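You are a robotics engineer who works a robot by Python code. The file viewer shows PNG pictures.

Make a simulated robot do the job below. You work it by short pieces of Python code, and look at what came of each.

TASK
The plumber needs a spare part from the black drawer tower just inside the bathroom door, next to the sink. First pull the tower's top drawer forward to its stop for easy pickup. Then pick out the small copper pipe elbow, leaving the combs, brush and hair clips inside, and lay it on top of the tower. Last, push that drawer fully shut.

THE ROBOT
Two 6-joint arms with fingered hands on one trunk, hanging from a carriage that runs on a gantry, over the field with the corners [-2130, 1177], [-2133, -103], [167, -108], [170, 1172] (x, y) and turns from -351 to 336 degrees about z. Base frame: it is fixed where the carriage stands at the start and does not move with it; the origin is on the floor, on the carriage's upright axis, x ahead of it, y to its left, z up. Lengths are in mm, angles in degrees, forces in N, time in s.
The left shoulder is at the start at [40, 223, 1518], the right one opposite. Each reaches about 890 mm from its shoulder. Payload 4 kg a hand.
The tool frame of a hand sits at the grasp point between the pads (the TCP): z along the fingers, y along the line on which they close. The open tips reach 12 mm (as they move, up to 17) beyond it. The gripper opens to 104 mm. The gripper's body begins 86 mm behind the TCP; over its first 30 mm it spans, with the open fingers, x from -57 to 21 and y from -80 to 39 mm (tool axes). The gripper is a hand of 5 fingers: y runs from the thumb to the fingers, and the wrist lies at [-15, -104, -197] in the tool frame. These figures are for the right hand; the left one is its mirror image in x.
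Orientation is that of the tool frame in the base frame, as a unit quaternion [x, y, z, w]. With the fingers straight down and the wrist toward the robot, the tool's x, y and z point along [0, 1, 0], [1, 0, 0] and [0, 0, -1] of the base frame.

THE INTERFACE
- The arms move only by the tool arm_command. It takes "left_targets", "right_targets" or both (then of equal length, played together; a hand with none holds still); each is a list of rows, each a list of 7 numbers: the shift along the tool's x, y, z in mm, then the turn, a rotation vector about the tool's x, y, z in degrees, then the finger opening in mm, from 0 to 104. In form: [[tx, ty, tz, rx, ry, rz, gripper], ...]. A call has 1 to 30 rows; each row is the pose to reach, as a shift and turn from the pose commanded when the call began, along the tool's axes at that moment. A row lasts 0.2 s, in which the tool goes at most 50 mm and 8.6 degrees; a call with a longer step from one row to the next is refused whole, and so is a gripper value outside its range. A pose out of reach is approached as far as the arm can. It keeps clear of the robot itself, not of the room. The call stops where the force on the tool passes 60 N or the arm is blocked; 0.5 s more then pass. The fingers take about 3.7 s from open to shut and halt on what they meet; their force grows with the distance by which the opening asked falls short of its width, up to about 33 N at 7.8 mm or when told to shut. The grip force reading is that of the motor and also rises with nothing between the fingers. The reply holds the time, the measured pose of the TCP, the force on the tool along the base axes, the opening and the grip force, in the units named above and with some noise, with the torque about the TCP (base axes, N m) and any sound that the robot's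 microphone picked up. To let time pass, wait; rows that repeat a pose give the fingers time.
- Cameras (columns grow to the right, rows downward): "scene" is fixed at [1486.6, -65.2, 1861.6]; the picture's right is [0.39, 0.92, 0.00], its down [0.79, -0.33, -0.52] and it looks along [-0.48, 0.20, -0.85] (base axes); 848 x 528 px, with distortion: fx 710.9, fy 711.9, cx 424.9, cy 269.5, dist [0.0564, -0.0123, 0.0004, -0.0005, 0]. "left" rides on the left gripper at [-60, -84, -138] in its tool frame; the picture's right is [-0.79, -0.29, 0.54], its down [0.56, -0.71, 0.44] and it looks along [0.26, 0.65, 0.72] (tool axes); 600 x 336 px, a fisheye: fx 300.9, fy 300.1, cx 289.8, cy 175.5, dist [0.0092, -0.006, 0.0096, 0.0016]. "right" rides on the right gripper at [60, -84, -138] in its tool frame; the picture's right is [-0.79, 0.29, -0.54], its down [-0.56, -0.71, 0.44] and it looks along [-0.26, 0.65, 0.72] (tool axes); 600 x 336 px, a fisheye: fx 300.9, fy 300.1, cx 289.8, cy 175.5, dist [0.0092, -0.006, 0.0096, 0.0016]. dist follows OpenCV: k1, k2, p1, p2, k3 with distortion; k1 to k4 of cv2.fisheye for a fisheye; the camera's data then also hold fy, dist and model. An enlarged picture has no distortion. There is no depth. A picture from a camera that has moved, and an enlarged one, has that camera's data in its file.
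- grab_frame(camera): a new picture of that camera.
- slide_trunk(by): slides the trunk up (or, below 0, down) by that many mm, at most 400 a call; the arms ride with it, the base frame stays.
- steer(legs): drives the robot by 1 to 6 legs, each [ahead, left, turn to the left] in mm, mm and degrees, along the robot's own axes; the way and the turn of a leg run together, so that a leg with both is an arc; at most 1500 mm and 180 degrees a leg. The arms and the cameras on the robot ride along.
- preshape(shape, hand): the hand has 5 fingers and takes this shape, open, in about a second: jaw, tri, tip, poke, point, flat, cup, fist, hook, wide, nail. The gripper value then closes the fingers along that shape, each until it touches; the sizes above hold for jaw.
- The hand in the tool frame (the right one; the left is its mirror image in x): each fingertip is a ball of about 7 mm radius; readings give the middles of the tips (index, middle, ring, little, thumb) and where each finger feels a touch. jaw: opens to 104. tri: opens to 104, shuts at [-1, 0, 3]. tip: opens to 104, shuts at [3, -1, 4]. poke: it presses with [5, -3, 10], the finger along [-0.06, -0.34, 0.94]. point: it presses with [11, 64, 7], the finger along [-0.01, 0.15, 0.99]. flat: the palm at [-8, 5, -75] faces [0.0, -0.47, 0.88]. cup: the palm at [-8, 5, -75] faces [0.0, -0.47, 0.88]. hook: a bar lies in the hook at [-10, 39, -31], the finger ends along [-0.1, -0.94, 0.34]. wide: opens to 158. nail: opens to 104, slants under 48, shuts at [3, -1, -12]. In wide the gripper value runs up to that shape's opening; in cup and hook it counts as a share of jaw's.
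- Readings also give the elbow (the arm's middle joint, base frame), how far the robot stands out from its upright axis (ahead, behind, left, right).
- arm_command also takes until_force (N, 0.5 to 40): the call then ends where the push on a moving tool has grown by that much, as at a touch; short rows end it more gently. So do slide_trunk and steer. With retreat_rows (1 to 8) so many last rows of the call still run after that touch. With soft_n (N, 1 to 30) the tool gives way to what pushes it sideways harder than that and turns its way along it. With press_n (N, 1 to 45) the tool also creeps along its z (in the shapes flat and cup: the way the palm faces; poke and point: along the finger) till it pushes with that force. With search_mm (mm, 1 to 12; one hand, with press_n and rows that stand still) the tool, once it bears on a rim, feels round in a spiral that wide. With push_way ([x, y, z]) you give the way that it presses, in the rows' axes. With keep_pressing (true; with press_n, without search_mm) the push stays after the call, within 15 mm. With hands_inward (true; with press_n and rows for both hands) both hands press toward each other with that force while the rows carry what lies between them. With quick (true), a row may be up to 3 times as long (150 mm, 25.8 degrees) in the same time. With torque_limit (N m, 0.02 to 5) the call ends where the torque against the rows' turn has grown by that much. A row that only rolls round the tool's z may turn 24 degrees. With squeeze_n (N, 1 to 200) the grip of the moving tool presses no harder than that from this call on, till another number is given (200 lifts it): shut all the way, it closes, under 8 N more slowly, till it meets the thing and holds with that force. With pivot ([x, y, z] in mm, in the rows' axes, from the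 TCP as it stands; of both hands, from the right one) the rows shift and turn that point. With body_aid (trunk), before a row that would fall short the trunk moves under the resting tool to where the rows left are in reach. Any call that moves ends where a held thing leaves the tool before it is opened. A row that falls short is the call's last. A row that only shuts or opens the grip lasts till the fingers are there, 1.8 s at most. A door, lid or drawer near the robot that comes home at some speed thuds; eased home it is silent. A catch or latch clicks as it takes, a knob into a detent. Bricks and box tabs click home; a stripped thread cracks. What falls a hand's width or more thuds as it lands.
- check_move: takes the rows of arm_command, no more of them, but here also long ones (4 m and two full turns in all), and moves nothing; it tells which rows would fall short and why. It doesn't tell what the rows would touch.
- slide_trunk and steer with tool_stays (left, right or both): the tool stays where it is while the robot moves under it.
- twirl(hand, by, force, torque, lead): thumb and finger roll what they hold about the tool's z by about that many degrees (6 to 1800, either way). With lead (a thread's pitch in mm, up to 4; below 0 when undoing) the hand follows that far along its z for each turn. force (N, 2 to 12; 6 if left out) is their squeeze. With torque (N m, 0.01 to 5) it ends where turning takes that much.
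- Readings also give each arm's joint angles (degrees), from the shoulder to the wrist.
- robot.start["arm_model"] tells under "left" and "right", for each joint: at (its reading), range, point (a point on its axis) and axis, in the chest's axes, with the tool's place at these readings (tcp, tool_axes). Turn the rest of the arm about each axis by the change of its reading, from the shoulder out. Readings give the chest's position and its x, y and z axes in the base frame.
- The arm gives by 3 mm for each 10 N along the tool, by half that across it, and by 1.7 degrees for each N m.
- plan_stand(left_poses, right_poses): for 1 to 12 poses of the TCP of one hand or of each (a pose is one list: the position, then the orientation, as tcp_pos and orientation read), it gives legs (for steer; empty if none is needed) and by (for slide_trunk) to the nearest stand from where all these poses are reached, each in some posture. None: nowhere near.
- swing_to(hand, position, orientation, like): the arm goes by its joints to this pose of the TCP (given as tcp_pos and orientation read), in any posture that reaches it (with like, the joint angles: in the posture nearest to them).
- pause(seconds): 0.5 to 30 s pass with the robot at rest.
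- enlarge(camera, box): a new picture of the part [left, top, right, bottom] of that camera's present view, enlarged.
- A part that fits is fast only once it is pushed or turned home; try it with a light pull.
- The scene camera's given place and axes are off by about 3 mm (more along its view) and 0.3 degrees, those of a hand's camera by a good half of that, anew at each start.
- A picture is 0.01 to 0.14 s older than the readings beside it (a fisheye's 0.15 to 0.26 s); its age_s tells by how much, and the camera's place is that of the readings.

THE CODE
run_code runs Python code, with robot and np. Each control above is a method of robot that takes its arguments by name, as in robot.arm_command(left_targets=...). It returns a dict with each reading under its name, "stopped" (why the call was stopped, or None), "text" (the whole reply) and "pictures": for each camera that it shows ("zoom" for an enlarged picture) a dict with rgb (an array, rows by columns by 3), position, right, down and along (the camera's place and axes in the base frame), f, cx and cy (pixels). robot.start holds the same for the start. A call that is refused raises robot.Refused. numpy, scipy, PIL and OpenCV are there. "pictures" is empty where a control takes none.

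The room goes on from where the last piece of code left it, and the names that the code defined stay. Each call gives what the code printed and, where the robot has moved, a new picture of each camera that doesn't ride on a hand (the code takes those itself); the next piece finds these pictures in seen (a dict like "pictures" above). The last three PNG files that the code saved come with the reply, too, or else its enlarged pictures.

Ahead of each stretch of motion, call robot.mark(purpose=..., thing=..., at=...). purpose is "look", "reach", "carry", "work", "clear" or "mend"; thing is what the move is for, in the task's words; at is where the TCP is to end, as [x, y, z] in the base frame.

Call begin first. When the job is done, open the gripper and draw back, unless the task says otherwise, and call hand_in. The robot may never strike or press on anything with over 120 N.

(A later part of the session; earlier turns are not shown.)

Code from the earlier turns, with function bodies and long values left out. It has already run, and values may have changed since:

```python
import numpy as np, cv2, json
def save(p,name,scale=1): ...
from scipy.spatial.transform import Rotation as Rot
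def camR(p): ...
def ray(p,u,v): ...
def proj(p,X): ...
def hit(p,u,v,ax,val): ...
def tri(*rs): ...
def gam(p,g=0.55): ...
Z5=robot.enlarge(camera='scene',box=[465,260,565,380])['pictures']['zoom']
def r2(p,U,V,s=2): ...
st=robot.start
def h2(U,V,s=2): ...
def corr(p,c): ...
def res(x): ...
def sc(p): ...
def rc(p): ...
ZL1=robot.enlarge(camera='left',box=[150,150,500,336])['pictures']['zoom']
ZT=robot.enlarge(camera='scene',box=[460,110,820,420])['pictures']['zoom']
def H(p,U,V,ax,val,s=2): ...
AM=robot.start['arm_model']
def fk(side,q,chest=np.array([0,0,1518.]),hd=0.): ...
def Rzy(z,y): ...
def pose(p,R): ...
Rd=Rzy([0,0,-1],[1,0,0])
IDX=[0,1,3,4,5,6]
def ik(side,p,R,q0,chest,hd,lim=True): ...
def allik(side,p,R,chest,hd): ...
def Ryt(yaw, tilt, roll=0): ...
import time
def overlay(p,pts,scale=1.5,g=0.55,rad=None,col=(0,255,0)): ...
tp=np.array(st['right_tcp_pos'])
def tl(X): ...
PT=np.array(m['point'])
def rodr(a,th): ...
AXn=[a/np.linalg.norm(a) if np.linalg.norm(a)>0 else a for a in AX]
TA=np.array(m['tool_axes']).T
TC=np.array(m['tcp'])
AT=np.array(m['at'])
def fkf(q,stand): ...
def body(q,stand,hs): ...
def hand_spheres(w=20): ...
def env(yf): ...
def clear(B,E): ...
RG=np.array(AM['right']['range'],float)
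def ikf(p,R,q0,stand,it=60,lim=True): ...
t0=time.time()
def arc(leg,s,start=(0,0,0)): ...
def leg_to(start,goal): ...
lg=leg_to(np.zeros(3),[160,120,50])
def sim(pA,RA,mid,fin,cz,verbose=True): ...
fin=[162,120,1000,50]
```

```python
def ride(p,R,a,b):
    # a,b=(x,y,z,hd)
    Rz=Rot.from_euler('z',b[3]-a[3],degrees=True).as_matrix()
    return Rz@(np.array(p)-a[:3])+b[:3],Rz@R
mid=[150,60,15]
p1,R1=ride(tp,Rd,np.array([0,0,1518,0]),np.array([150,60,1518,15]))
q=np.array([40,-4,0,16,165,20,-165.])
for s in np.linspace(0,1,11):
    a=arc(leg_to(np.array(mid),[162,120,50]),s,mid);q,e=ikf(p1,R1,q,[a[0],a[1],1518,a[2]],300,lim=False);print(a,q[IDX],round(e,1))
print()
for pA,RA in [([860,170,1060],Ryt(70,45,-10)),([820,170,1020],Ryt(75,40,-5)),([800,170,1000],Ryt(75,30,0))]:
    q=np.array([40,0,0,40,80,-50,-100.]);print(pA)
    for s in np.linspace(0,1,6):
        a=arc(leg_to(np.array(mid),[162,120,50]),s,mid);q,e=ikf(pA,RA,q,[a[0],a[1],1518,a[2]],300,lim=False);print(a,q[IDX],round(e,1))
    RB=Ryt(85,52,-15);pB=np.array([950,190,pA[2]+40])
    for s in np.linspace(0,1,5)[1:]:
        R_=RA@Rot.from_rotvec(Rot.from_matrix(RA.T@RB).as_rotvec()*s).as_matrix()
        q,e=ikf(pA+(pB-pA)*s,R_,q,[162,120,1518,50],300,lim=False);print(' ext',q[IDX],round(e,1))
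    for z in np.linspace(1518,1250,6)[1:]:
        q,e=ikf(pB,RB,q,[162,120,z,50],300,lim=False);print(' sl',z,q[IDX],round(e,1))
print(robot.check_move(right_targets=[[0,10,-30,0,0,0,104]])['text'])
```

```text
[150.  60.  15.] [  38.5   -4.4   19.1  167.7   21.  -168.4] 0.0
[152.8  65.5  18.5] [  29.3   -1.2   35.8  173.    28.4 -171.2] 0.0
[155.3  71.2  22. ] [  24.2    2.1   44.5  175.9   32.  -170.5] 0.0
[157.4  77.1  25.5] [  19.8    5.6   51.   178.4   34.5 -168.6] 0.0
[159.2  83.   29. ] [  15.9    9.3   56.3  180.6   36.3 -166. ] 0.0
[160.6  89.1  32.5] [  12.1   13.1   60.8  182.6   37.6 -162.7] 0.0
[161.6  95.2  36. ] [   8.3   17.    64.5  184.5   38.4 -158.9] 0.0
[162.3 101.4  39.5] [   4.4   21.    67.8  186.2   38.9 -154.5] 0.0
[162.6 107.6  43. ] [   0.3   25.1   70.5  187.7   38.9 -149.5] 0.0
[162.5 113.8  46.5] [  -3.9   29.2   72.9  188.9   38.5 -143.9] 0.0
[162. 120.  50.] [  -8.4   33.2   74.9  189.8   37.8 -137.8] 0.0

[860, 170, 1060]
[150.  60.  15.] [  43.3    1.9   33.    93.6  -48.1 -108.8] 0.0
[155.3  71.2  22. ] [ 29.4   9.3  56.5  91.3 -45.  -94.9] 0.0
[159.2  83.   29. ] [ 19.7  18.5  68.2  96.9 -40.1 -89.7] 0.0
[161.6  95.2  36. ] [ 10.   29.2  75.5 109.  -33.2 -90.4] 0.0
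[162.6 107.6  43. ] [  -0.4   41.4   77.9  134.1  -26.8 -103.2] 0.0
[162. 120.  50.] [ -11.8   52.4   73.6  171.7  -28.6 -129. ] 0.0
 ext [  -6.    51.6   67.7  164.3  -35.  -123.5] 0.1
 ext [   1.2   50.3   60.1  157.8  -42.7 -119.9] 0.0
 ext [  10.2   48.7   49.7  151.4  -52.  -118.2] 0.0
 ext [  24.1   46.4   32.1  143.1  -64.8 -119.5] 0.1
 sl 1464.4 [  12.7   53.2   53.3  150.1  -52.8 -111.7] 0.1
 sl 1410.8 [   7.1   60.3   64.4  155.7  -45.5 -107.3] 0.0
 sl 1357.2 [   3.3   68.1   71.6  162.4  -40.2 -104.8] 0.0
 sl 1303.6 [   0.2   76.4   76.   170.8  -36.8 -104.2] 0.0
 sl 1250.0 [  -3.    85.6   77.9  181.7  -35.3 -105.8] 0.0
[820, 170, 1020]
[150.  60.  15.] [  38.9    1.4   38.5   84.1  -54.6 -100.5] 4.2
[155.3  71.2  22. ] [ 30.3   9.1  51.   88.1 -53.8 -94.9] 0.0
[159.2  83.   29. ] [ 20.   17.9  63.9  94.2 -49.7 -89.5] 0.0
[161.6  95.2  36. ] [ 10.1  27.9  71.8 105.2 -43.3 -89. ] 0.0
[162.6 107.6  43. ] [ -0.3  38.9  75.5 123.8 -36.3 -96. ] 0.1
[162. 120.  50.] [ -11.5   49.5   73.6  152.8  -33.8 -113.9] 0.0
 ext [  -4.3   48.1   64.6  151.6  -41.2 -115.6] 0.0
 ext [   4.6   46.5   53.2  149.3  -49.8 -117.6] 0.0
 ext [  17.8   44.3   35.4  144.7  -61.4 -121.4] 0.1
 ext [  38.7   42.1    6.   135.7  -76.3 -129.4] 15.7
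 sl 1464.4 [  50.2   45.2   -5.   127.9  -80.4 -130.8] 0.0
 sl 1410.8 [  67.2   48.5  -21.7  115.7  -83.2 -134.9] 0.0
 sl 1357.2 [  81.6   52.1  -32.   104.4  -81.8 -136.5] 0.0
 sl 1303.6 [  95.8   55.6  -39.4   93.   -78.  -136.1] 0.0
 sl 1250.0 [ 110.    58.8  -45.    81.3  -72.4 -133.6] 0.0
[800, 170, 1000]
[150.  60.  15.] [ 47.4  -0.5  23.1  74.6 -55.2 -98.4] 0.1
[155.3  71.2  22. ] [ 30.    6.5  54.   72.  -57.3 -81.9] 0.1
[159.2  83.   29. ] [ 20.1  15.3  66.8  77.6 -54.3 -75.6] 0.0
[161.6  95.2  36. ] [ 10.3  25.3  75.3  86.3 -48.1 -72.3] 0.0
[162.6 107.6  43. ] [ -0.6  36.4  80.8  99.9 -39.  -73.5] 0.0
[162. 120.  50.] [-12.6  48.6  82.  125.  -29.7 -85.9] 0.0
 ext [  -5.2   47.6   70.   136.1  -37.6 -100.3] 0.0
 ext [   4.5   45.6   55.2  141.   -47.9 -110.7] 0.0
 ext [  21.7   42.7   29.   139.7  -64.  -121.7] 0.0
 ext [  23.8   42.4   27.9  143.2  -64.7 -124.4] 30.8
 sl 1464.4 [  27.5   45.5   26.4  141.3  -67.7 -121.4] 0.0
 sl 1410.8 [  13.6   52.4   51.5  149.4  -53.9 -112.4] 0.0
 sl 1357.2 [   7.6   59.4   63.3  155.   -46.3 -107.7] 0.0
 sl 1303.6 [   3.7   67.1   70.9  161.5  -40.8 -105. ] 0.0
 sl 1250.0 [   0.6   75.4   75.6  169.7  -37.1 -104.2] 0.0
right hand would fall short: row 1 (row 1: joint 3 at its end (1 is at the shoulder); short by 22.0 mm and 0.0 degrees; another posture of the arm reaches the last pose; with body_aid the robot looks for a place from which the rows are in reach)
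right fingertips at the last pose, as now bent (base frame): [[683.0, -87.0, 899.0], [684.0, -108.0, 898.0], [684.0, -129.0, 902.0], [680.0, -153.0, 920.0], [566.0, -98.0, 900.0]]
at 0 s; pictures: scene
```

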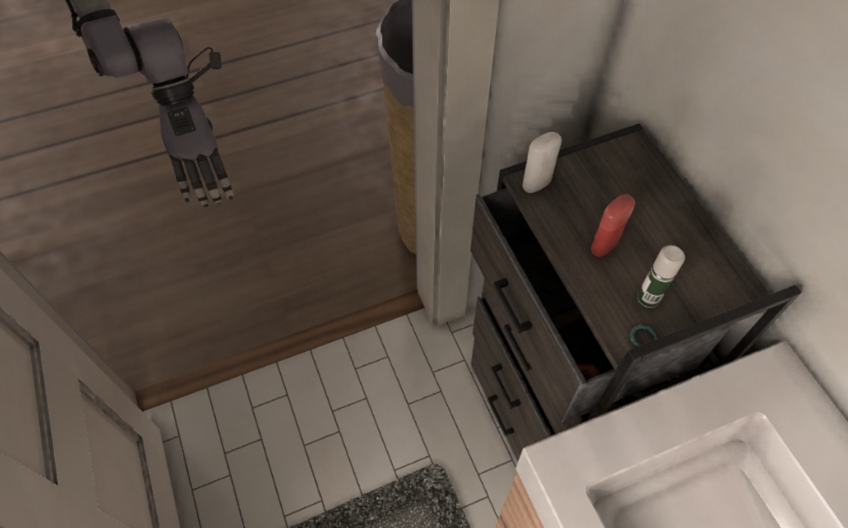

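```python
RH=Ryt(87,50,-18)
for hd,cy,cz in [(40,140,930),(42,140,950),(45,140,950),(45,140,980),(45,110,960),(47,130,970)]:
    sd=[162,cy,cz,hd];o=[]
    for n,p in [('pre',[1000,230,810]),('h',[1008,296,757]),('pu150',[1008,150,757]),('pu60',[1008,60,757]),('shut',[1008,345,757])]:
        q,e=ikf(p,RH,[30,50,0,60,110,-50,-80],sd,200); o.append(f"{n}:{q[IDX].round().astype(int).tolist()}" if e<1 else f"{n}:X{e:.0f}")
    print(sd,*o)
mid=[150,60,15];fin=[162,135,45]
for pA,RA in [([865,185,1070],Ryt(75,42,-8)),([865,200,1080],Ryt(75,38,-10))]:
    q=np.array([40,0,0,40,80,-50,-100.]);print(pA)
    for s in np.linspace(0,1,6):
        a=arc(leg_to(np.array(mid),fin),s,mid);q,e=ikf(pA,RA,q,[a[0],a[1],1518,a[2]],300,lim=False);print(a,q[IDX],round(e,1))
    for z in np.linspace(1518,1218,6)[1:]:
        q,e=ikf(pA,RA,q,[fin[0],fin[1],z,fin[2]],300,lim=False);print(' sl',z,q[IDX],round(e,1))
    pB=np.array(pA)-[0,0,258];pC=np.array([1000,240,810])
    for s in np.linspace(0,1,5)[1:]:
        R_=RA@Rot.from_rotvec(Rot.from_matrix(RA.T@RH).as_rotvec()*s).as_matrix()
        q,e=ikf(pB+(pC-pB)*s,R_,q,[fin[0],fin[1],960,fin[2]],300,lim=False);print(' ext',q[IDX],round(e,1))
```

```text
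[162, 140, 930, 40] pre:[45, 45, 69, 101, -56, -65] h:[49, 34, 58, 95, -55, -74] pu150:[40, 52, 59, 117, -60, -80] pu60:[39, 60, 49, 127, -69, -87] shut:[54, 29, 53, 90, -54, -75]
[162, 140, 950, 42] pre:[40, 48, 70, 106, -53, -68] h:[46, 37, 59, 100, -53, -76] pu150:[36, 55, 58, 123, -59, -84] pu60:[35, 62, 47, 132, -69, -91] shut:[51, 31, 54, 94, -52, -77]
[162, 140, 950, 45] pre:[34, 55, 72, 113, -49, -69] h:[41, 43, 63, 104, -51, -75] pu150:[29, 61, 59, 132, -56, -87] pu60:[26, 68, 47, 142, -67, -94] shut:[46, 36, 59, 97, -50, -74]
[162, 140, 980, 45] pre:[33, 54, 69, 116, -49, -74] h:[41, 42, 58, 107, -51, -81] pu150:[29, 59, 55, 132, -58, -91] pu60:[29, 65, 42, 140, -70, -98] shut:[46, 36, 55, 100, -50, -81]
[162, 110, 960, 45] pre:[37, 50, 71, 107, -49, -68] h:[44, 39, 60, 100, -50, -76] pu150:[31, 57, 60, 127, -54, -85] pu60:[27, 65, 51, 140, -63, -93] shut:[49, 32, 54, 94, -50, -77]
[162, 130, 970, 47] pre:[30, 57, 72, 119, -46, -73] h:[38, 44, 62, 108, -49, -78] pu150:[25, 63, 58, 137, -55, -91] pu60:[22, 69, 46, 148, -66, -99] shut:[44, 38, 58, 100, -48, -77]
[865, 185, 1070]
[150.  60.  15.] [  47.     1.    31.7   85.8  -52.2 -102.4] 10.8
[155.5  74.3  21. ] [ 37.6   8.   46.7  87.  -52.7 -94.6] 0.0
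[159.5  89.2  27. ] [ 27.6  16.2  61.   90.7 -50.  -87.5] 0.0
[162.  104.3  33. ] [ 18.6  25.6  69.8  98.8 -45.2 -84.9] 0.0
[162.8 119.7  39. ] [  9.2  36.1  74.9 112.4 -38.8 -87.5] 0.0
[162. 135.  45.] [ -1.1  47.5  75.7 135.3 -33.6 -99.3] 0.0
 sl 1458.0 [ -6.   56.3  87.4 137.5 -25.6 -91.1] 0.0
 sl 1398.0 [-10.   67.6  94.8 147.7 -18.9 -90. ] 0.0
 sl 1338.0 [ -13.8   81.4   96.2  175.2  -17.  -104.8] 0.0
 sl 1278.0 [ -17.3   94.1   93.7  206.   -19.8 -124.4] 10.8
 sl 1218.0 [ -10.    97.8   96.   187.9  -19.3 -100.3] 25.4
 ext [ -4.6  91.5  97.  168.4 -17.7 -86.9] 0.1
 ext [ 11.   71.4  95.2 120.9 -27.6 -55.9] 0.0
 ext [ 23.6  60.1  84.8 113.2 -39.5 -60.1] 0.0
 ext [ 35.3  52.4  71.4 110.7 -49.  -68.9] 0.0
[865, 200, 1080]
[150.  60.  15.] [ 49.4  -1.6  30.1  78.8 -49.2 -99.6] 0.0
[155.5  74.3  21. ] [ 35.4   4.9  55.1  74.5 -50.3 -84.9] 0.0
[159.5  89.2  27. ] [ 26.6  13.1  67.6  77.6 -48.3 -78.1] 0.0
[162.  104.3  33. ] [ 18.   22.7  76.3  84.1 -43.5 -73.9] 0.0
[162.8 119.7  39. ] [  8.6  33.7  82.3  94.7 -35.8 -73.1] 0.0
[162. 135.  45.] [ -2.3  46.5  85.  115.5 -26.5 -81.4] 0.0
 sl 1458.0 [ -6.4  54.1  96.2 107.4 -20.2 -64.4] 0.1
 sl 1398.0 [-10.3  63.5 104.7  99.3 -13.9 -46.8] 0.0
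 sl 1338.0 [-16.9  77.4 111.   88.4  -3.2 -24.4] 0.0
 sl 1278.0 [-17.7  77.8  99.8 -12.7  11.6  76.6] 4.5
 sl 1218.0 [-13.5  85.5  97.2 -25.3  14.7  98. ] 19.1
 ext [  4.5  68.7  86.5 -50.5  30.  108.2] 0.0
 ext [ 17.6  57.9  74.8 -58.4  41.2 104.1] 0.0
 ext [ 28.   50.8  62.2 -60.3  49.4  95.5] 0.0
 ext [ 39.1  45.3  46.5 -61.3  57.4  85.1] 0.0
at 0 s; pictures: none, as the robot has not moved
```

```python
def slerp(Ra,Rb,s): return Ra@Rot.from_rotvec(Rot.from_matrix(Ra.T@Rb).as_rotvec()*s).as_matrix()
def seq(pA,RA,mid,fin,cz,stay,v=False):
    q=np.array([40,0,0,40,80,-50,-100.]);Q=[];pA=np.array(pA,float)
    S=[(pA,RA,(lambda a:[a[0],a[1],1518,a[2]])(arc(leg_to(np.array(mid),fin),s,mid))) for s in np.linspace(0,1,5)]
    S+=[(pA,RA,[fin[0],fin[1],z,fin[2]]) for z in np.linspace(1518,1518-stay,5)[1:]]
    pB=pA-[0,0,1518-stay-cz];pC=np.array([1000,245,805])
    S+=[(pB+(pC-pB)*s,slerp(RA,RH,s),[fin[0],fin[1],cz,fin[2]]) for s in (.25,.5,.75,1)]
    for p,R,sd in S:
        q,e=ikf(p,R,q,sd,100)
        if e>1: return None
        Q.append(q[IDX])
        if v: print(np.array(sd),p,q[IDX])
    return np.array(Q)
out=[]
for fin in ([162,135,42],[162,135,45]):
 for x in (830,860,890):
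  for y in (150,190,220):
   for z in (1000,1040,1080):
    for yaw in (65,75,87):
     for tilt in (15,25,35):
      for roll in (-15,-5):
        Q=seq([x,y,z],Ryt(yaw,tilt,roll),[152,65,16],fin,950,568-(z-810))
        if Q is None: continue
        if Q[:,2].min()<30 or Q[:,4].max()>-28 or Q[:,3].max()>150: continue
        out.append((np.abs(np.diff(Q,axis=0)).sum()+0.5*(z-1000),fin[2],x,y,z,yaw,tilt,roll))
out.sort();print(len(out));[print(o) for o in out[:12]]
o=out[0];seq(o[2:5],Ryt(*o[5:]),[152,65,16],[162,135,o[1]],950,568-(o[4]-810),True);
```

```text
121
(np.float64(522.5746642542277), 42, 860, 190, 1080, 87, 15, -15)
(np.float64(525.6542410675748), 42, 860, 190, 1080, 87, 25, -15)
(np.float64(525.7369013580656), 42, 830, 190, 1080, 87, 15, -5)
(np.float64(527.231878832358), 42, 830, 190, 1080, 87, 25, -5)
(np.float64(530.8085047403591), 42, 830, 220, 1080, 87, 25, -15)
(np.float64(532.755923575537), 42, 830, 220, 1080, 87, 15, -15)
(np.float64(535.628841386014), 42, 830, 190, 1040, 87, 15, -15)
(np.float64(535.6695335861833), 42, 830, 220, 1040, 87, 15, -15)
(np.float64(538.9060050797966), 42, 860, 190, 1080, 75, 25, -5)
(np.float64(539.3233644953596), 42, 830, 190, 1080, 87, 15, -15)
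(np.float64(540.3578744757159), 42, 860, 190, 1080, 75, 15, -5)
(np.float64(541.2464583756857), 42, 830, 220, 1040, 87, 25, -15)
[ 152.   65. 1518.   16.] [ 860.  190. 1080.] [ 49.7  -5.6  39.7  43.7 -59.7 -83.6]
[ 157.5   82.  1518.    22.5] [ 860.  190. 1080.] [ 38.3   2.3  60.3  45.4 -65.4 -75.5]
[ 161.    99.4 1518.    29. ] [ 860.  190. 1080.] [ 29.4  12.2  73.3  51.  -66.  -69. ]
[ 162.5  117.2 1518.    35.5] [ 860.  190. 1080.] [ 19.9  23.9  82.8  58.8 -62.  -62.8]
[ 162.  135. 1518.   42.] [ 860.  190. 1080.] [  8.3  37.8  89.6  68.8 -52.6 -57.2]
[ 162.   135.  1443.5   42. ] [ 860.  190. 1080.] [  8.3  44.7  99.3  69.  -55.5 -45.8]
[ 162.  135. 1369.   42.] [ 860.  190. 1080.] [ 10.8  51.9 105.9  71.5 -58.6 -36.7]
[ 162.   135.  1294.5   42. ] [ 860.  190. 1080.] [ 16.5  57.8 109.6  75.2 -63.1 -29.9]
[ 162.  135. 1220.   42.] [ 860.  190. 1080.] [ 26.5  59.5 110.4  78.  -71.8 -25.4]
[162 135 950  42] [895.  203.8 808.8] [ 27.6  57.1 102.9  81.3 -63.7 -32.5]
[162 135 950  42] [930.  217.5 807.5] [ 30.3  53.5  94.1  86.2 -57.7 -41.4]
[162 135 950  42] [965.  231.2 806.2] [ 34.8  49.6  83.4  93.4 -53.8 -52.8]
[162 135 950  42] [1000.  245.  805.] [ 41.4  45.5  69.1 102.8 -52.9 -67.3]
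at 0 s; pictures: none, as the robot has not moved
```

```python
hsL=hand_spheres(104)*[-1,1,1,1]
def leftbody(q,sd):
    p,R,P=fk('left',q,np.array(sd[:3],float),sd[3]);s=np.linspace(0,1,6)[:,None]
    return p,R,np.vstack([np.c_[hsL[:,:3]@R.T+p,hsL[:,3]],np.c_[P[4]*(1-s)+P[5]*s,np.linspace(50,108,6)]])
def hamper_clear(B):
    dr=np.hypot(B[:,0]-332,B[:,1]-487)-180;dz=B[:,2]-760
    return (np.hypot(np.maximum(dr,0),np.maximum(dz,0))-B[:,3]).min()
for q in ([-45,30,0,115,10,-45,10],[-50,25,0,125,10,-50,10],[-40,35,0,110,14,-50,2],[-50,35,0,118,14,-50,2],[-52,32,0,124,14,-50,2]):
    p,R,_=leftbody(q,[0,0,1518,0]);print(q,p,Rot.from_matrix(Rd.T@R).as_rotvec(degrees=True),[round(hamper_clear(leftbody(q,sd)[2])) for sd in ([162,135,950,42],[162,135,950,45],[164,170,980,57])],leftbody(q,[0,0,1518,0])[2][:,2].min())
```

```text
[-45, 30, 0, 115, 10, -45, 10] [197.2 407.  938.3] [12.8  8.6  7.8] [49, 69, 141] 920.6504373063481
[-50, 25, 0, 125, 10, -50, 10] [172.3 350.1 966.1] [13.3  3.1  7.1] [38, 56, 121] 948.8834621826128
[-40, 35, 0, 110, 14, -50, 2] [210.2 458.5 933.2] [18.1 15.3 13.6] [56, 76, 155] 908.5224895587912
[-50, 35, 0, 118, 14, -50, 2] [151.2 420.1 944. ] [20.7 12.3 17.8] [65, 84, 156] 917.7037576322497
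[-52, 32, 0, 124, 14, -50, 2] [155.4 378.3 962.6] [17.   8.3 17.9] [53, 71, 139] 940.7385695885274
at 0 s; pictures: none, as the robot has not moved
```

```python
LAST=dict(robot.start)
def upd(r,show=True):
    global LAST
    LAST={**LAST,**{k:v for k,v in r.items() if k!='pictures'}}
    if show: print(r['text'])
    return r
def cur(side='right'): return np.array(LAST[side+'_tcp_pos'],float),Rot.from_quat(LAST[side+'_orientation']).as_matrix()
def stand(): return list(LAST['chest position'])+[np.degrees(np.arctan2(LAST['chest axes'][0][1],LAST['chest axes'][0][0]))]
def torows(path,base):
    p0,R0=base
    return [[float(v) for v in np.r_[R0.T@(np.array(p)-p0),Rot.from_matrix(R0.T@R).as_rotvec(degrees=True),w]] for p,R,w in path]
def ease(n): s=np.arange(1,n+1)/n; return 0.35*s+0.65*(3*s**2-2*s**3)
p0,R0_=cur('left');pe,Re,_=leftbody([-52,32,0,127,14,-50,2],[0,0,1518,0]);print(pe)
path=[(p0+(pe-p0)*s+[0,0,35*np.sin(np.pi*s)],slerp(R0_,Re,s),104) for s in ease(9)]
q=st['left_joint angles']
for p,R,w in path:
    q,e=ik('left',p,R,q,np.array([0,0,1518.]),0);B=leftbody(q,[0,0,1518,0])[2][:len(hsL)];print(p,q[IDX],round(e,1),round((B[:,0]+B[:,3]).max()))
rows=torows(path,cur('left'))
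c=robot.check_move(left_targets=rows);print(c['text'])
if 'short' not in c['text'].split('\n')[0] or 'no row' in c['text']:
    robot.mark(purpose='reach',thing='top drawer (idle left arm drawn in from the wall so the body can turn to it)',at=pe.tolist())
    upd(robot.arm_command(left_targets=rows))
    ZLw=robot.enlarge(camera='left',box=[0,0,600,336])['pictures']['zoom'];save(gam(ZLw),'z1.png',1.5)
```

```text
[170.1 365.1 978.1]
[418.  359.5 955. ] [-11.2  16.4 100.3  14.4 -52.6   2. ] 0.0 492
[392.  360.1 968.3] [-15.5  18.6 106.4  15.4 -55.5   2.4] 0.0 468
[358.9 360.8 982.8] [-21.   21.7 113.1  16.5 -57.9   3.2] 0.0 436
[321.5 361.7 994. ] [-27.4  25.4 119.2  17.4 -58.9   4.4] 0.0 400
[282.7 362.5 998.7] [-34.3  29.  123.6  17.5 -57.9   5.5] 0.0 362
[245.4 363.4 996.4] [-40.8  31.4 126.1  16.8 -55.7   5.7] 0.0 326
[212.3 364.1 989.9] [-46.1  32.3 127.1  15.7 -53.2   4.7] 0.0 293
[186.2 364.7 982.9] [-49.9  32.3 127.2  14.6 -51.2   3.2] 0.0 267
[170.1 365.1 978.1] [-52.  32. 127.  14. -50.   2.] 0.0 251
every row is in reach
left fingertips at the last pose, as now bent (base frame): [[218.0, 338.0, 959.0], [226.0, 357.0, 960.0], [234.0, 376.0, 966.0], [242.0, 397.0, 986.0], [115.0, 383.0, 992.0]]
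t: 2.3
left_tcp_pos: [170.6, 365.6, 978.4]
left_orientation: [0.805, 0.576, -0.04, -0.135]
left_force: [-0.6, 0.6, 0.4]
left_moment: [0.0, 0.02, 0.01]
left_width: 103.8
left_finger_force: 0.1
left_shape: jaw
left_fingertips: [[-10.8, 58.1, 2.8], [9.4, 58.6, 4.2], [31.0, 58.6, 0.2], [56.0, 55.2, -17.8], [-0.1, -59.2, 2.1]]
left_joint angles: [-52.0, 31.4, 0.0, 127.1, 13.5, -50.2, 1.8]
left_elbow: [-171.0, 401.7, 1309.9]
right_tcp_pos: [615.6, -97.4, 872.8]
right_orientation: [0.707, 0.707, 0.0, 0.0]
right_force: [0.4, 0.4, -0.4]
right_moment: [0.01, -0.02, 0.02]
right_width: 103.8
right_finger_force: 0.2
right_shape: jaw
right_fingertips: [[10.5, 57.5, 2.7], [-10.3, 58.8, 4.0], [-30.6, 58.6, 0.1], [-55.3, 54.8, -18.4], [0.0, -59.8, 1.8]]
right_joint angles: [43.9, -4.4, 0.0, 8.3, 163.8, 15.8, -163.8]
right_elbow: [304.0, -196.3, 1292.1]
left joints allow a turn about the tool's z of: [100.0, -150.0]
trunk travel left (down, up): [-771.0, 29.0]
robot x, y, heading: [1.7, 0.7, -0.1]
stands out: [691.0, 250.0, 476.0, 283.0]
chest position: [0.1, -0.5, 1518.0]
chest axes: [[1.0, 0.0, 0.0001], [0.0, 1.0, 0.0], [-0.0001, 0.0, 1.0]]
at 2 s; pictures: scene, z1.png
```

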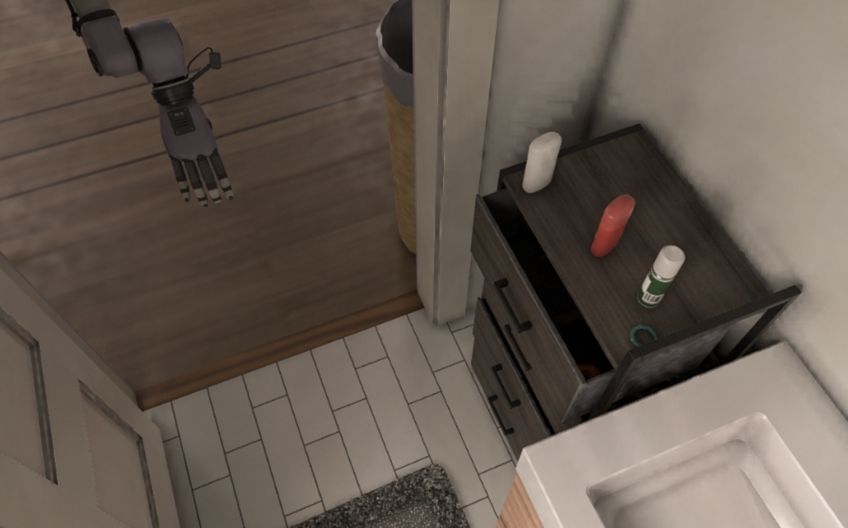

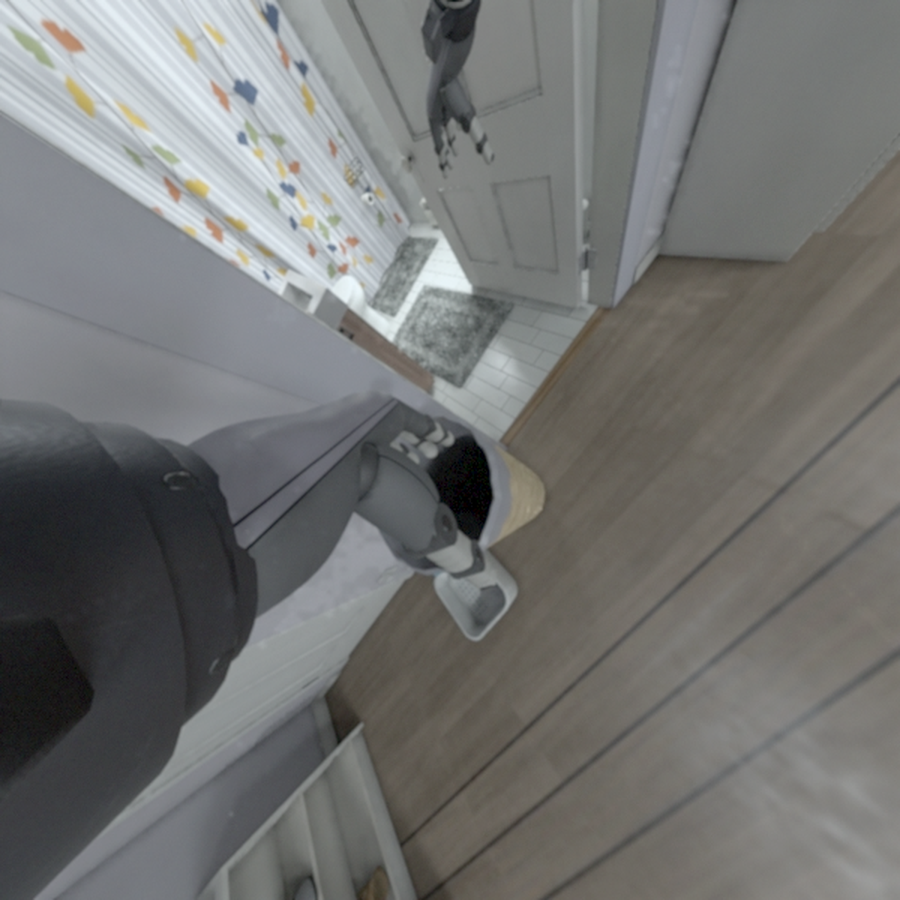

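```python
print('bin',H(ZLw,478,640,2,300,1.5),H(ZLw,517,592,2,300,1.5),H(ZLw,495,615,2,0,1.5))
s0=stand();lg=leg_to(np.array([s0[0],s0[1],s0[3]]),[152,65,16]);print(lg)
robot.mark(purpose='reach',thing='top drawer handle',at=[770,141,873])
r=upd(robot.steer(legs=[[float(v) for v in lg]]),False);print(r['stopped'],LAST['robot x, y, heading'],stand(),LAST['right_tcp_pos'])
pA=np.array([850,180,1060.]);RA=Ryt(87,22,-13)
qA,e=ikf(pA,RA,[45,0,0,40,60,-55,-90],stand(),200);print(qA,e)
q0=np.array(LAST['right_joint angles']);hs=hand_spheres(104);worst=1e9
for s in np.linspace(0,1,9):
    p,R,B=body(q0+(qA-q0)*s,stand(),hs);c=clear(B,env(318));k=min(c,key=lambda k:c[k][0]);print(p,k,c[k]);worst=min(worst,c[k][0])
if r['stopped'] is None and e<1 and worst>40:
    robot.mark(purpose='reach',thing='top drawer handle',at=pA.tolist())
    upd(robot.swing_to(hand='right',position=pA.tolist(),orientation=Rot.from_matrix(RA).as_quat().tolist(),like=qA.tolist()))
    ZRA=robot.enlarge(camera='right',box=[0,0,600,336])['pictures']['zoom'];save(gam(ZRA),'z1.png',1.5)
```

```text
bin [ 50.5 948.4 300. ] [ 58.5 704.3 300. ] [  47.5 1017.6    0. ]
[np.float64(160.05711702634875), np.float64(43.86455260558025), np.float64(16.0)]
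None [153.7, 68.0, 15.8] [153.2, 64.9, 1517.8, np.float64(15.979236324973472)] [771.5, 140.2, 870.7]
[ 48.1  -2.2   0.   37.1  56.6 -59.4 -90.8] 0.05150108323925926
[771.5 140.3 871.2] wall (129.4, 66)
[825.5 148.2 907.7] wall (137.7, 66)
[864.6 164.  950.3] wall (148.1, 66)
[886.6 184.1 991.8] wall (160.3, 66)
[ 892.9  203.5 1026.1] white (168.4, 8)
[ 887.1  216.9 1049.1] white (162.7, 8)
[ 874.7  219.4 1060.2] white (160.0, 8)
[ 861.1  207.6 1062.1] white (163.2, 8)
[ 850.  180. 1060.] white (177.2, 8)
t: 6.8
left_tcp_pos: [216.7, 461.2, 978.0]
left_orientation: [0.717, 0.683, -0.058, -0.127]
left_force: [0.2, -0.5, 0.6]
left_moment: [-0.01, 0.0, 0.01]
left_width: 103.8
left_finger_force: 0.0
left_shape: jaw
left_fingertips: [[-10.8, 58.1, 2.8], [9.4, 58.6, 4.2], [31.0, 58.6, 0.2], [56.0, 55.2, -17.8], [-0.1, -59.2, 2.1]]
left_joint angles: [-51.9, 31.4, 0.0, 127.1, 13.6, -50.3, 1.9]
left_elbow: [-124.4, 407.5, 1313.0]
right_tcp_pos: [850.5, 180.1, 1060.2]
right_orientation: [0.047, 0.974, 0.186, 0.118]
right_force: [-0.6, 0.3, -0.6]
right_moment: [0.01, 0.01, 0.0]
right_width: 103.9
right_finger_force: 0.0
right_shape: jaw
right_fingertips: [[10.5, 57.5, 2.7], [-10.3, 58.8, 4.0], [-30.6, 58.6, 0.1], [-55.3, 54.8, -18.4], [0.0, -59.8, 1.8]]
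right_joint angles: [48.0, -2.3, 0.0, 37.3, 56.3, -59.2, -90.7]
right_elbow: [514.6, -51.9, 1312.4]
trunk travel left (down, up): [-771.0, 29.0]
robot x, y, heading: [155.6, 62.9, 16.1]
stands out: [771.0, 250.0, 476.0, 289.0]
chest position: [153.7, 65.0, 1517.8]
chest axes: [[0.9612, 0.2757, 0.0], [-0.2757, 0.9612, 0.0], [0.0, 0.0, 1.0]]
at 7 s; pictures: scene, z1.png
```

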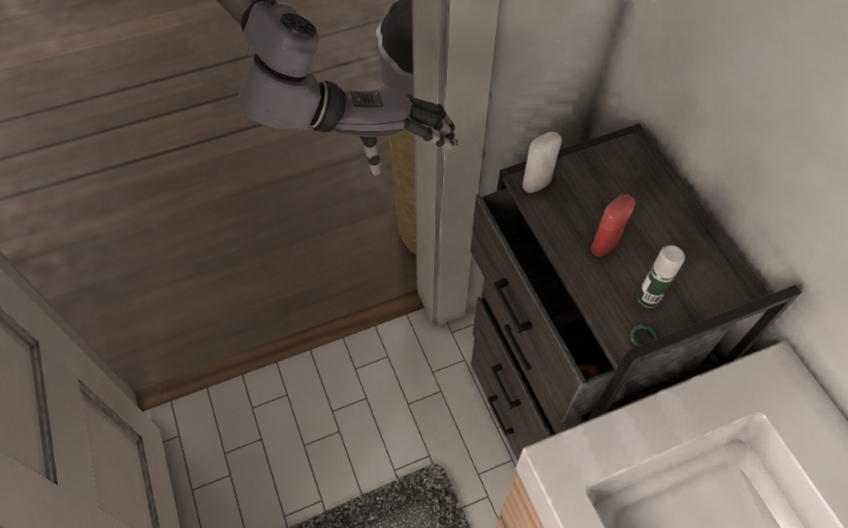

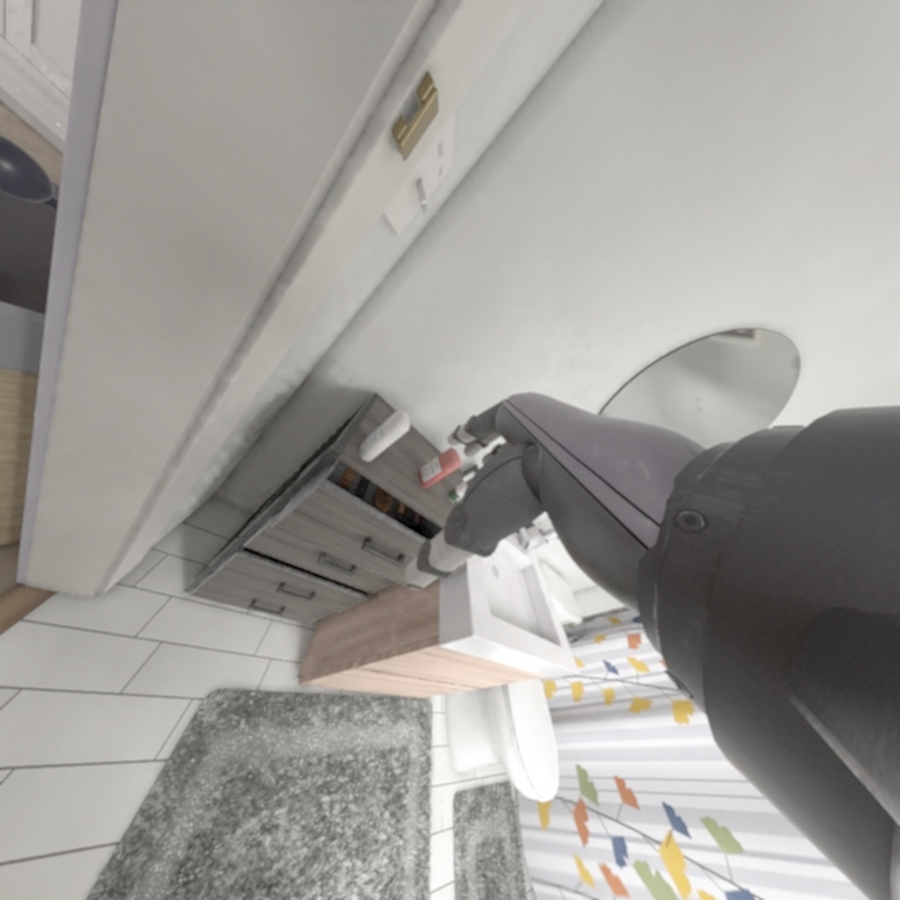

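```python
ZA1=robot.enlarge(camera='right',box=[110,90,330,310])['pictures']['zoom'];save(gam(ZA1),'z1.png',2)
ZA2=robot.enlarge(camera='scene',box=[330,80,480,190])['pictures']['zoom'];STA=dict(LAST)
def tipsw(S=None):
    S=S or LAST;return np.array(S['right_fingertips'])@Rot.from_quat(S['right_orientation']).as_matrix().T+S['right_tcp_pos']
save(overlay(sc(ZA2),tipsw(),2,rad=[7]*5),'z2.png')
ZLb=robot.enlarge(camera='left',box=[200,150,460,336])['pictures']['zoom']
s0=stand();lg=leg_to(np.array([s0[0],s0[1],s0[3]]),[162,135,45]);print(lg)
q=np.array(LAST['right_joint angles'])
for s in np.linspace(0,1,6):
    a=arc(lg,s,[s0[0],s0[1],s0[3]]);q,e=ikf(pA,RA,q,[a[0],a[1],1518,a[2]]);print(a,q[IDX],round(e,1))
robot.mark(purpose='reach',thing='top drawer handle',at=pA.tolist())
upd(robot.steer(legs=[[float(v) for v in lg]],tool_stays='right'))
ZLw2=robot.enlarge(camera='left',box=[0,0,600,336])['pictures']['zoom'];save(gam(ZLw2),'z3.png',1.5)
```

```text
[np.float64(43.14025376950707), np.float64(56.702970647674455), np.float64(28.995575252912104)]
[153.7  65.   16. ] [ 47.9  -2.2  37.5  56.5 -59.5 -90.6] 0.0
[158.2  78.5  21.8] [ 36.9   4.8  56.9  57.5 -63.1 -81.7] 0.1
[161.3  92.4  27.6] [ 28.6  13.1  68.6  62.2 -62.6 -75.9] 0.0
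[163.  106.6  33.4] [ 20.3  22.7  77.2  69.  -58.8 -71.1] 0.0
[163.2 120.8  39.2] [ 10.9  33.6  83.4  77.9 -51.6 -67.8] 0.0
[162. 135.  45.] [ -0.6  46.1  87.6  90.5 -40.8 -67.5] 0.0
t: 11.4
left_tcp_pos: [28.1, 512.8, 978.1]
left_orientation: [0.527, 0.839, -0.088, -0.109]
left_force: [0.0, -0.3, 0.3]
left_moment: [0.04, 0.02, -0.01]
left_width: 103.8
left_finger_force: 0.1
left_shape: jaw
left_fingertips: [[-10.8, 58.1, 2.8], [9.4, 58.6, 4.2], [31.0, 58.6, 0.2], [56.0, 55.2, -17.8], [-0.1, -59.2, 2.1]]
left_joint angles: [-51.9, 31.4, 0.0, 127.1, 13.6, -50.3, 1.9]
left_elbow: [-242.8, 300.6, 1313.8]
right_tcp_pos: [851.1, 173.7, 1060.5]
right_orientation: [0.051, 0.974, 0.187, 0.118]
right_force: [0.4, 0.7, 0.6]
right_moment: [-0.02, -0.01, 0.02]
right_width: 103.9
right_finger_force: 0.0
right_shape: jaw
right_fingertips: [[10.5, 57.5, 2.7], [-10.3, 58.8, 4.0], [-30.6, 58.6, 0.1], [-55.3, 54.8, -18.4], [0.0, -59.8, 1.8]]
right_joint angles: [-0.4, 46.0, 0.0, 87.4, 90.6, -40.9, -67.7]
right_elbow: [541.8, -152.6, 1279.1]
trunk travel left (down, up): [-771.0, 29.0]
robot x, y, heading: [161.4, 132.2, 44.5]
stands out: [592.0, 250.0, 476.0, 605.0]
chest position: [161.2, 133.3, 1519.0]
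chest axes: [[0.7125, 0.7017, 0.0], [-0.7017, 0.7125, -0.0001], [-0.0001, 0.0001, 1.0]]
at 11 s; pictures: scene, z1.png, z2.png, z3.png
```

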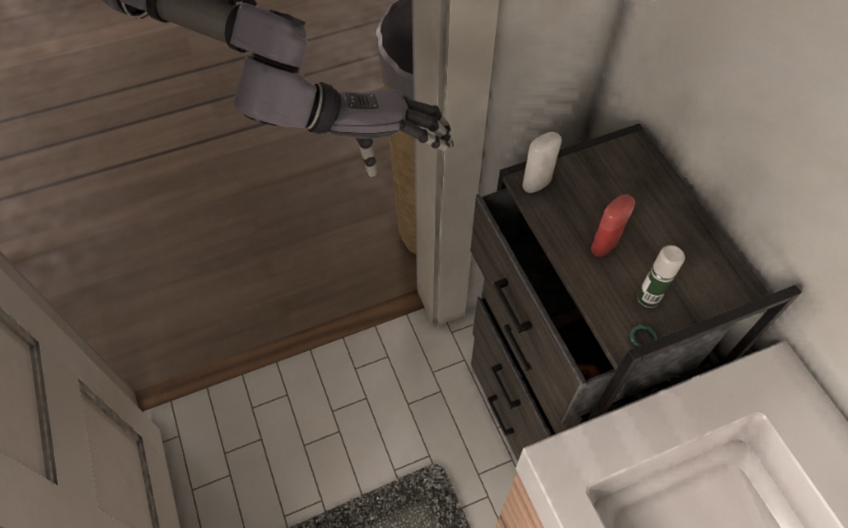

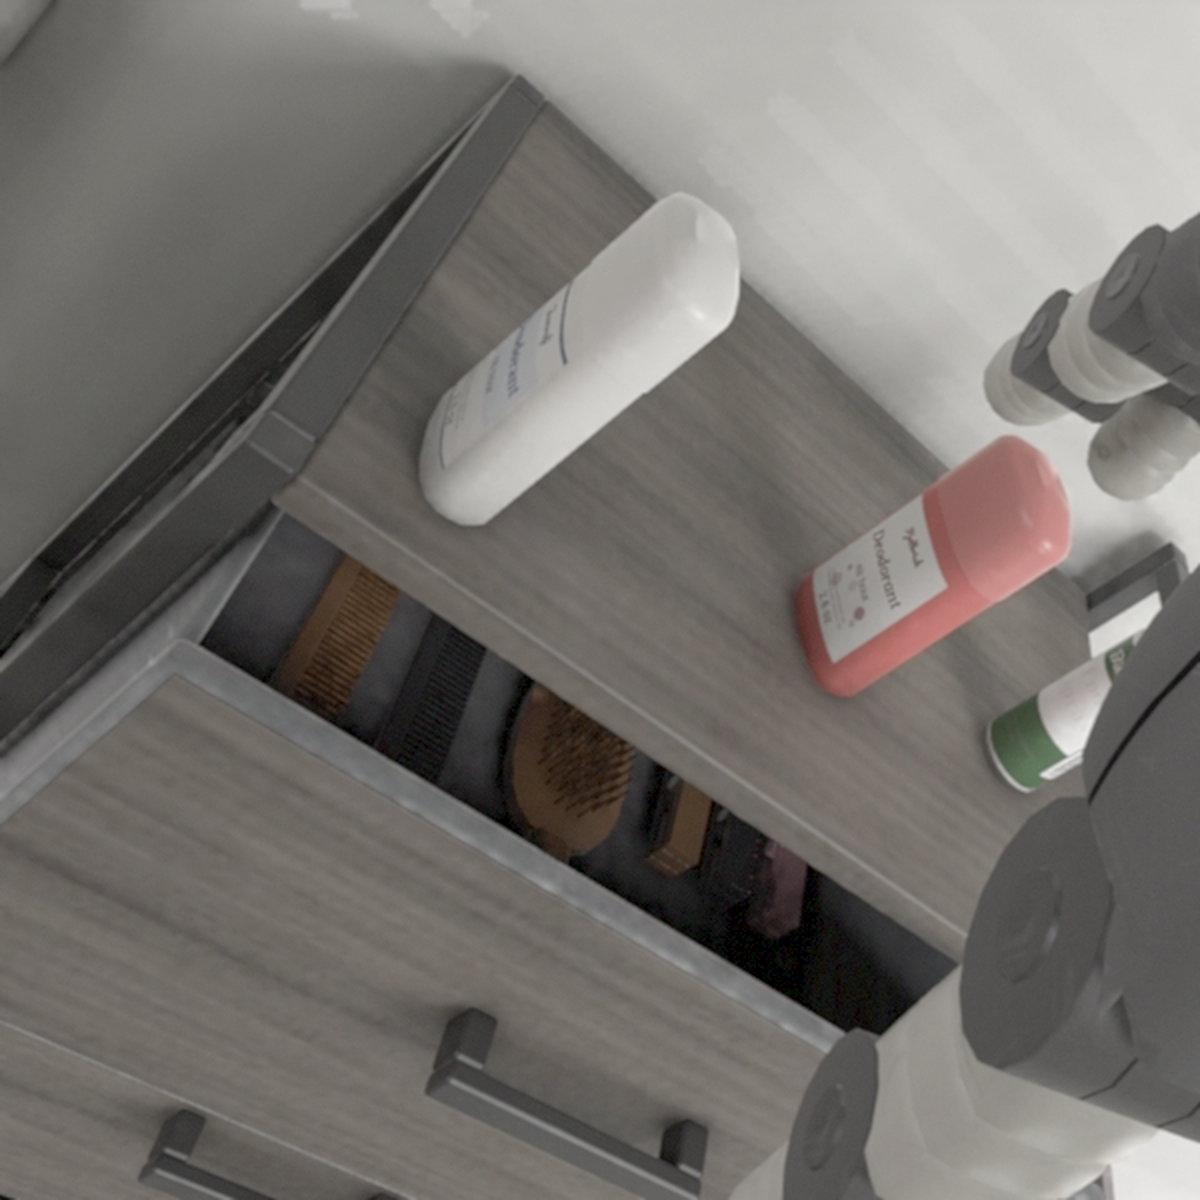

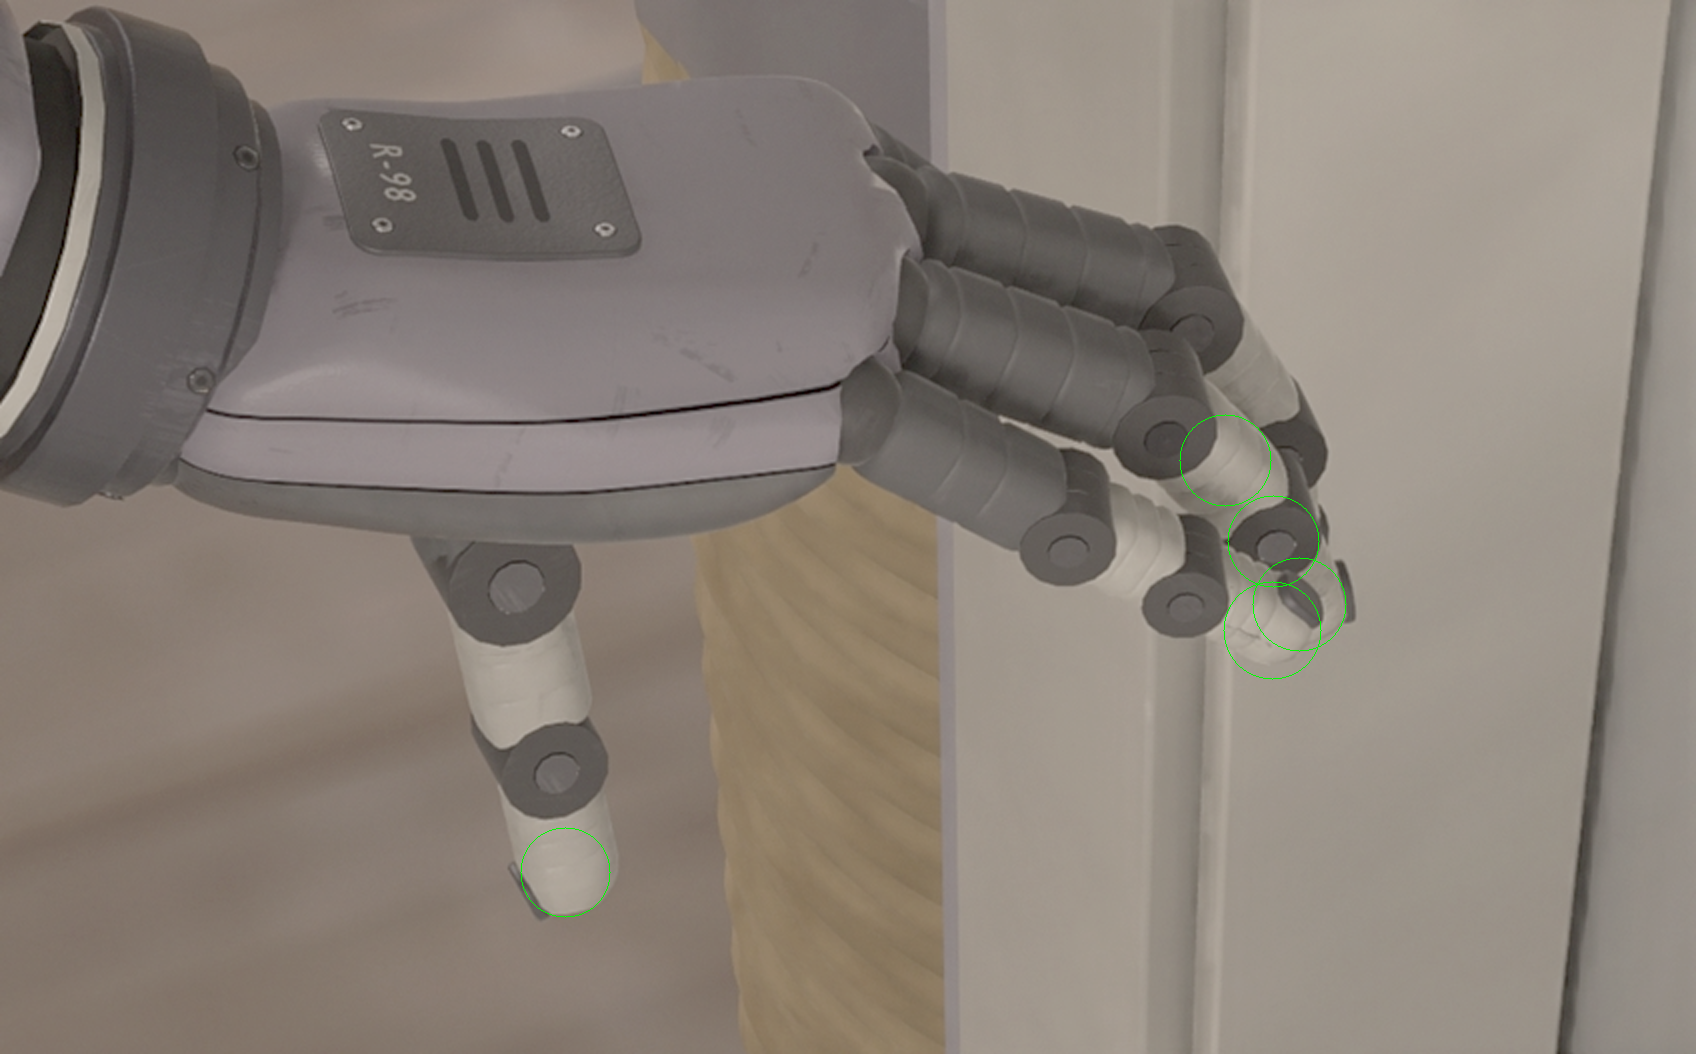

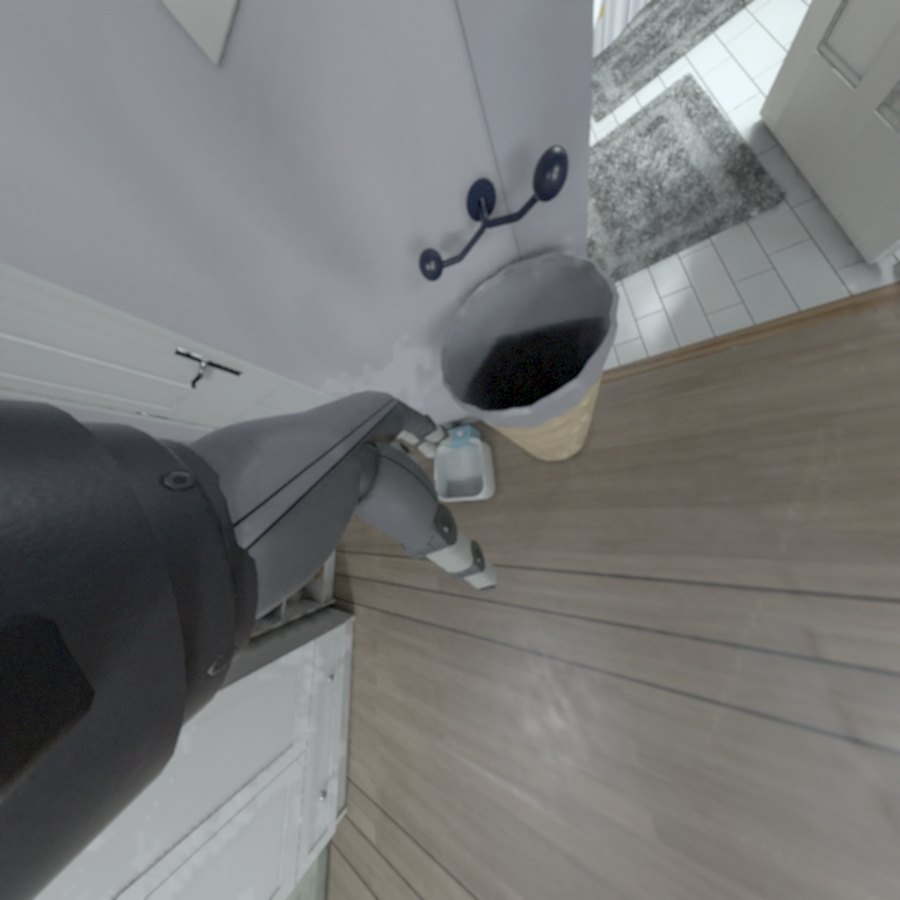

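```python
print('bin corner',*tri(r2(ZLw,517,592,1.5),r2(ZLw2,493,496,1.5)),*tri(r2(ZLw,476,640,1.5),r2(ZLw2,438,501,1.5)))
print('hamper rim',[H(ZLw2,u,v,2,750,1.5).round().tolist() for u,v in [(443,360),(460,402),(520,412),(580,380),(616,320),(600,265)]])
print('hook',*tri(r2(ZL1,508,668),r2(ZLw2,551,173,1.5)),*tri(r2(ZL1,5,952),r2(ZLw2,431,264,1.5)))
sd=stand();q=np.array(LAST['right_joint angles']);p,R=cur()
for z in np.linspace(1518,1210,6):
    q,e=ikf(p,R,q,[sd[0],sd[1],z,sd[3]]);print(z,q[IDX],round(e,1))
print(clear(body(q,[sd[0],sd[1],960,sd[3]],hand_spheres(104))[2],env(318)))
print(hamper_clear(leftbody(LAST['left_joint angles'],[sd[0],sd[1],960,sd[3]])[2]))
A1=rc(ZA1)
for n,a,b in [('bar near topfront',(Z5,664,193),(446,1077)),('near post face',(Z5,771,156),(474,1008)),('far post face',(Z5,997,568),(708,1128)),('top near front',(ZT,487,226),(298,478)),('top near back',(ZT,960,66),(547,102)),('post corner',(ZT,473,203),(247,440)),('drawer corner',(ZT,393,291),(176,660)),('white top',(ZT,630,105),(708,258)),('red top',(ZT,885,325),(1038,495))]:
    print(n,*tri(r2(sc(a[0]),*a[1:]),r2(A1,*b)))
```

```text
bin corner [ 49.  779.3 141.6] [1.4048353987858977, 1.4048353987859377] [  44.2 1152.4   53.8] [4.78035614686122, 4.780356146861219]
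hamper rim [[362.0, 649.0, 750.0], [237.0, 612.0, 750.0], [177.0, 491.0, 750.0], [205.0, 390.0, 750.0], [288.0, 324.0, 750.0], [404.0, 321.0, 750.0]]
hook [417.3 380.2 905. ] [0.8743089970449045, 0.8743089970449327] [417.3 568.4 905.1] [0.5899527614257289, 0.5899527614260788]
1518.0 [ -0.3  46.   87.3  90.6 -40.9 -67.8] 0.0
1456.4 [ -3.5  54.2  96.9  89.6 -38.  -56. ] 0.0
1394.8 [ -6.4  64.9 104.1  91.8 -33.6 -46.3] 0.0
1333.2 [-11.2  81.1 109.  101.7 -24.2 -41.4] 0.1
1271.6 [-19.3 108.8 102.1 164.  -17.7 -84.7] 6.4
1210.0 [ -7.2 104.8 106.1 137.5 -25.1 -53.9] 12.6
{'front': (74.5, 8), 'nside': (80.5, 8), 'fside': (289.2, 35), 'floor': (185.3, 8), 'bar': (106.5, 26), 'lower': (211.0, 8), 'h2': (287.1, 17), 'top': (130.7, 8), 'npost': (136.0, 8), 'fpost': (319.3, 35), 'rail': (319.3, 35), 'sink': (332.8, 35), 'wall': (216.5, 5), 'wall2': (251.2, 74), 'bwall': (428.5, 8), 'white': (151.3, 8), 'red': (219.8, 26), 'can': (296.7, 35), 'ring': (298.7, 35), 'hamper': (308.8, 68), 'hook': (292.9, 68)}
59.41365602197459
bar near topfront [949.6 294.4 759.7] [1.2287326532808531, 1.2287326532809077]
near post face [950.9 317.6 761.2] [1.292943945521634, 1.29294394552155]
far post face [1051.8  317.4  761.4] [1.297846373207729, 1.297846373207689]
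top near front [803.2 375.9 848.9] [0.9370108810308538, 0.9370108810308613]
top near back [803.9 664.1 850.3] [1.1091677916593876, 1.1091677916593403]
post corner [786.7 375.8 849.6] [0.614395072235394, 0.6143950722352702]
drawer corner [807.1 321.4 825.2] [0.6467106896654967, 0.6467106896653652]
white top [843.  420.4 965.9] [1.2998879375091905, 1.2998879375093595]
red top [1003.   466.5  963.8] [2.412537841010899, 2.4125378410106517]
at 11 s; pictures: none, as the robot has not moved
```

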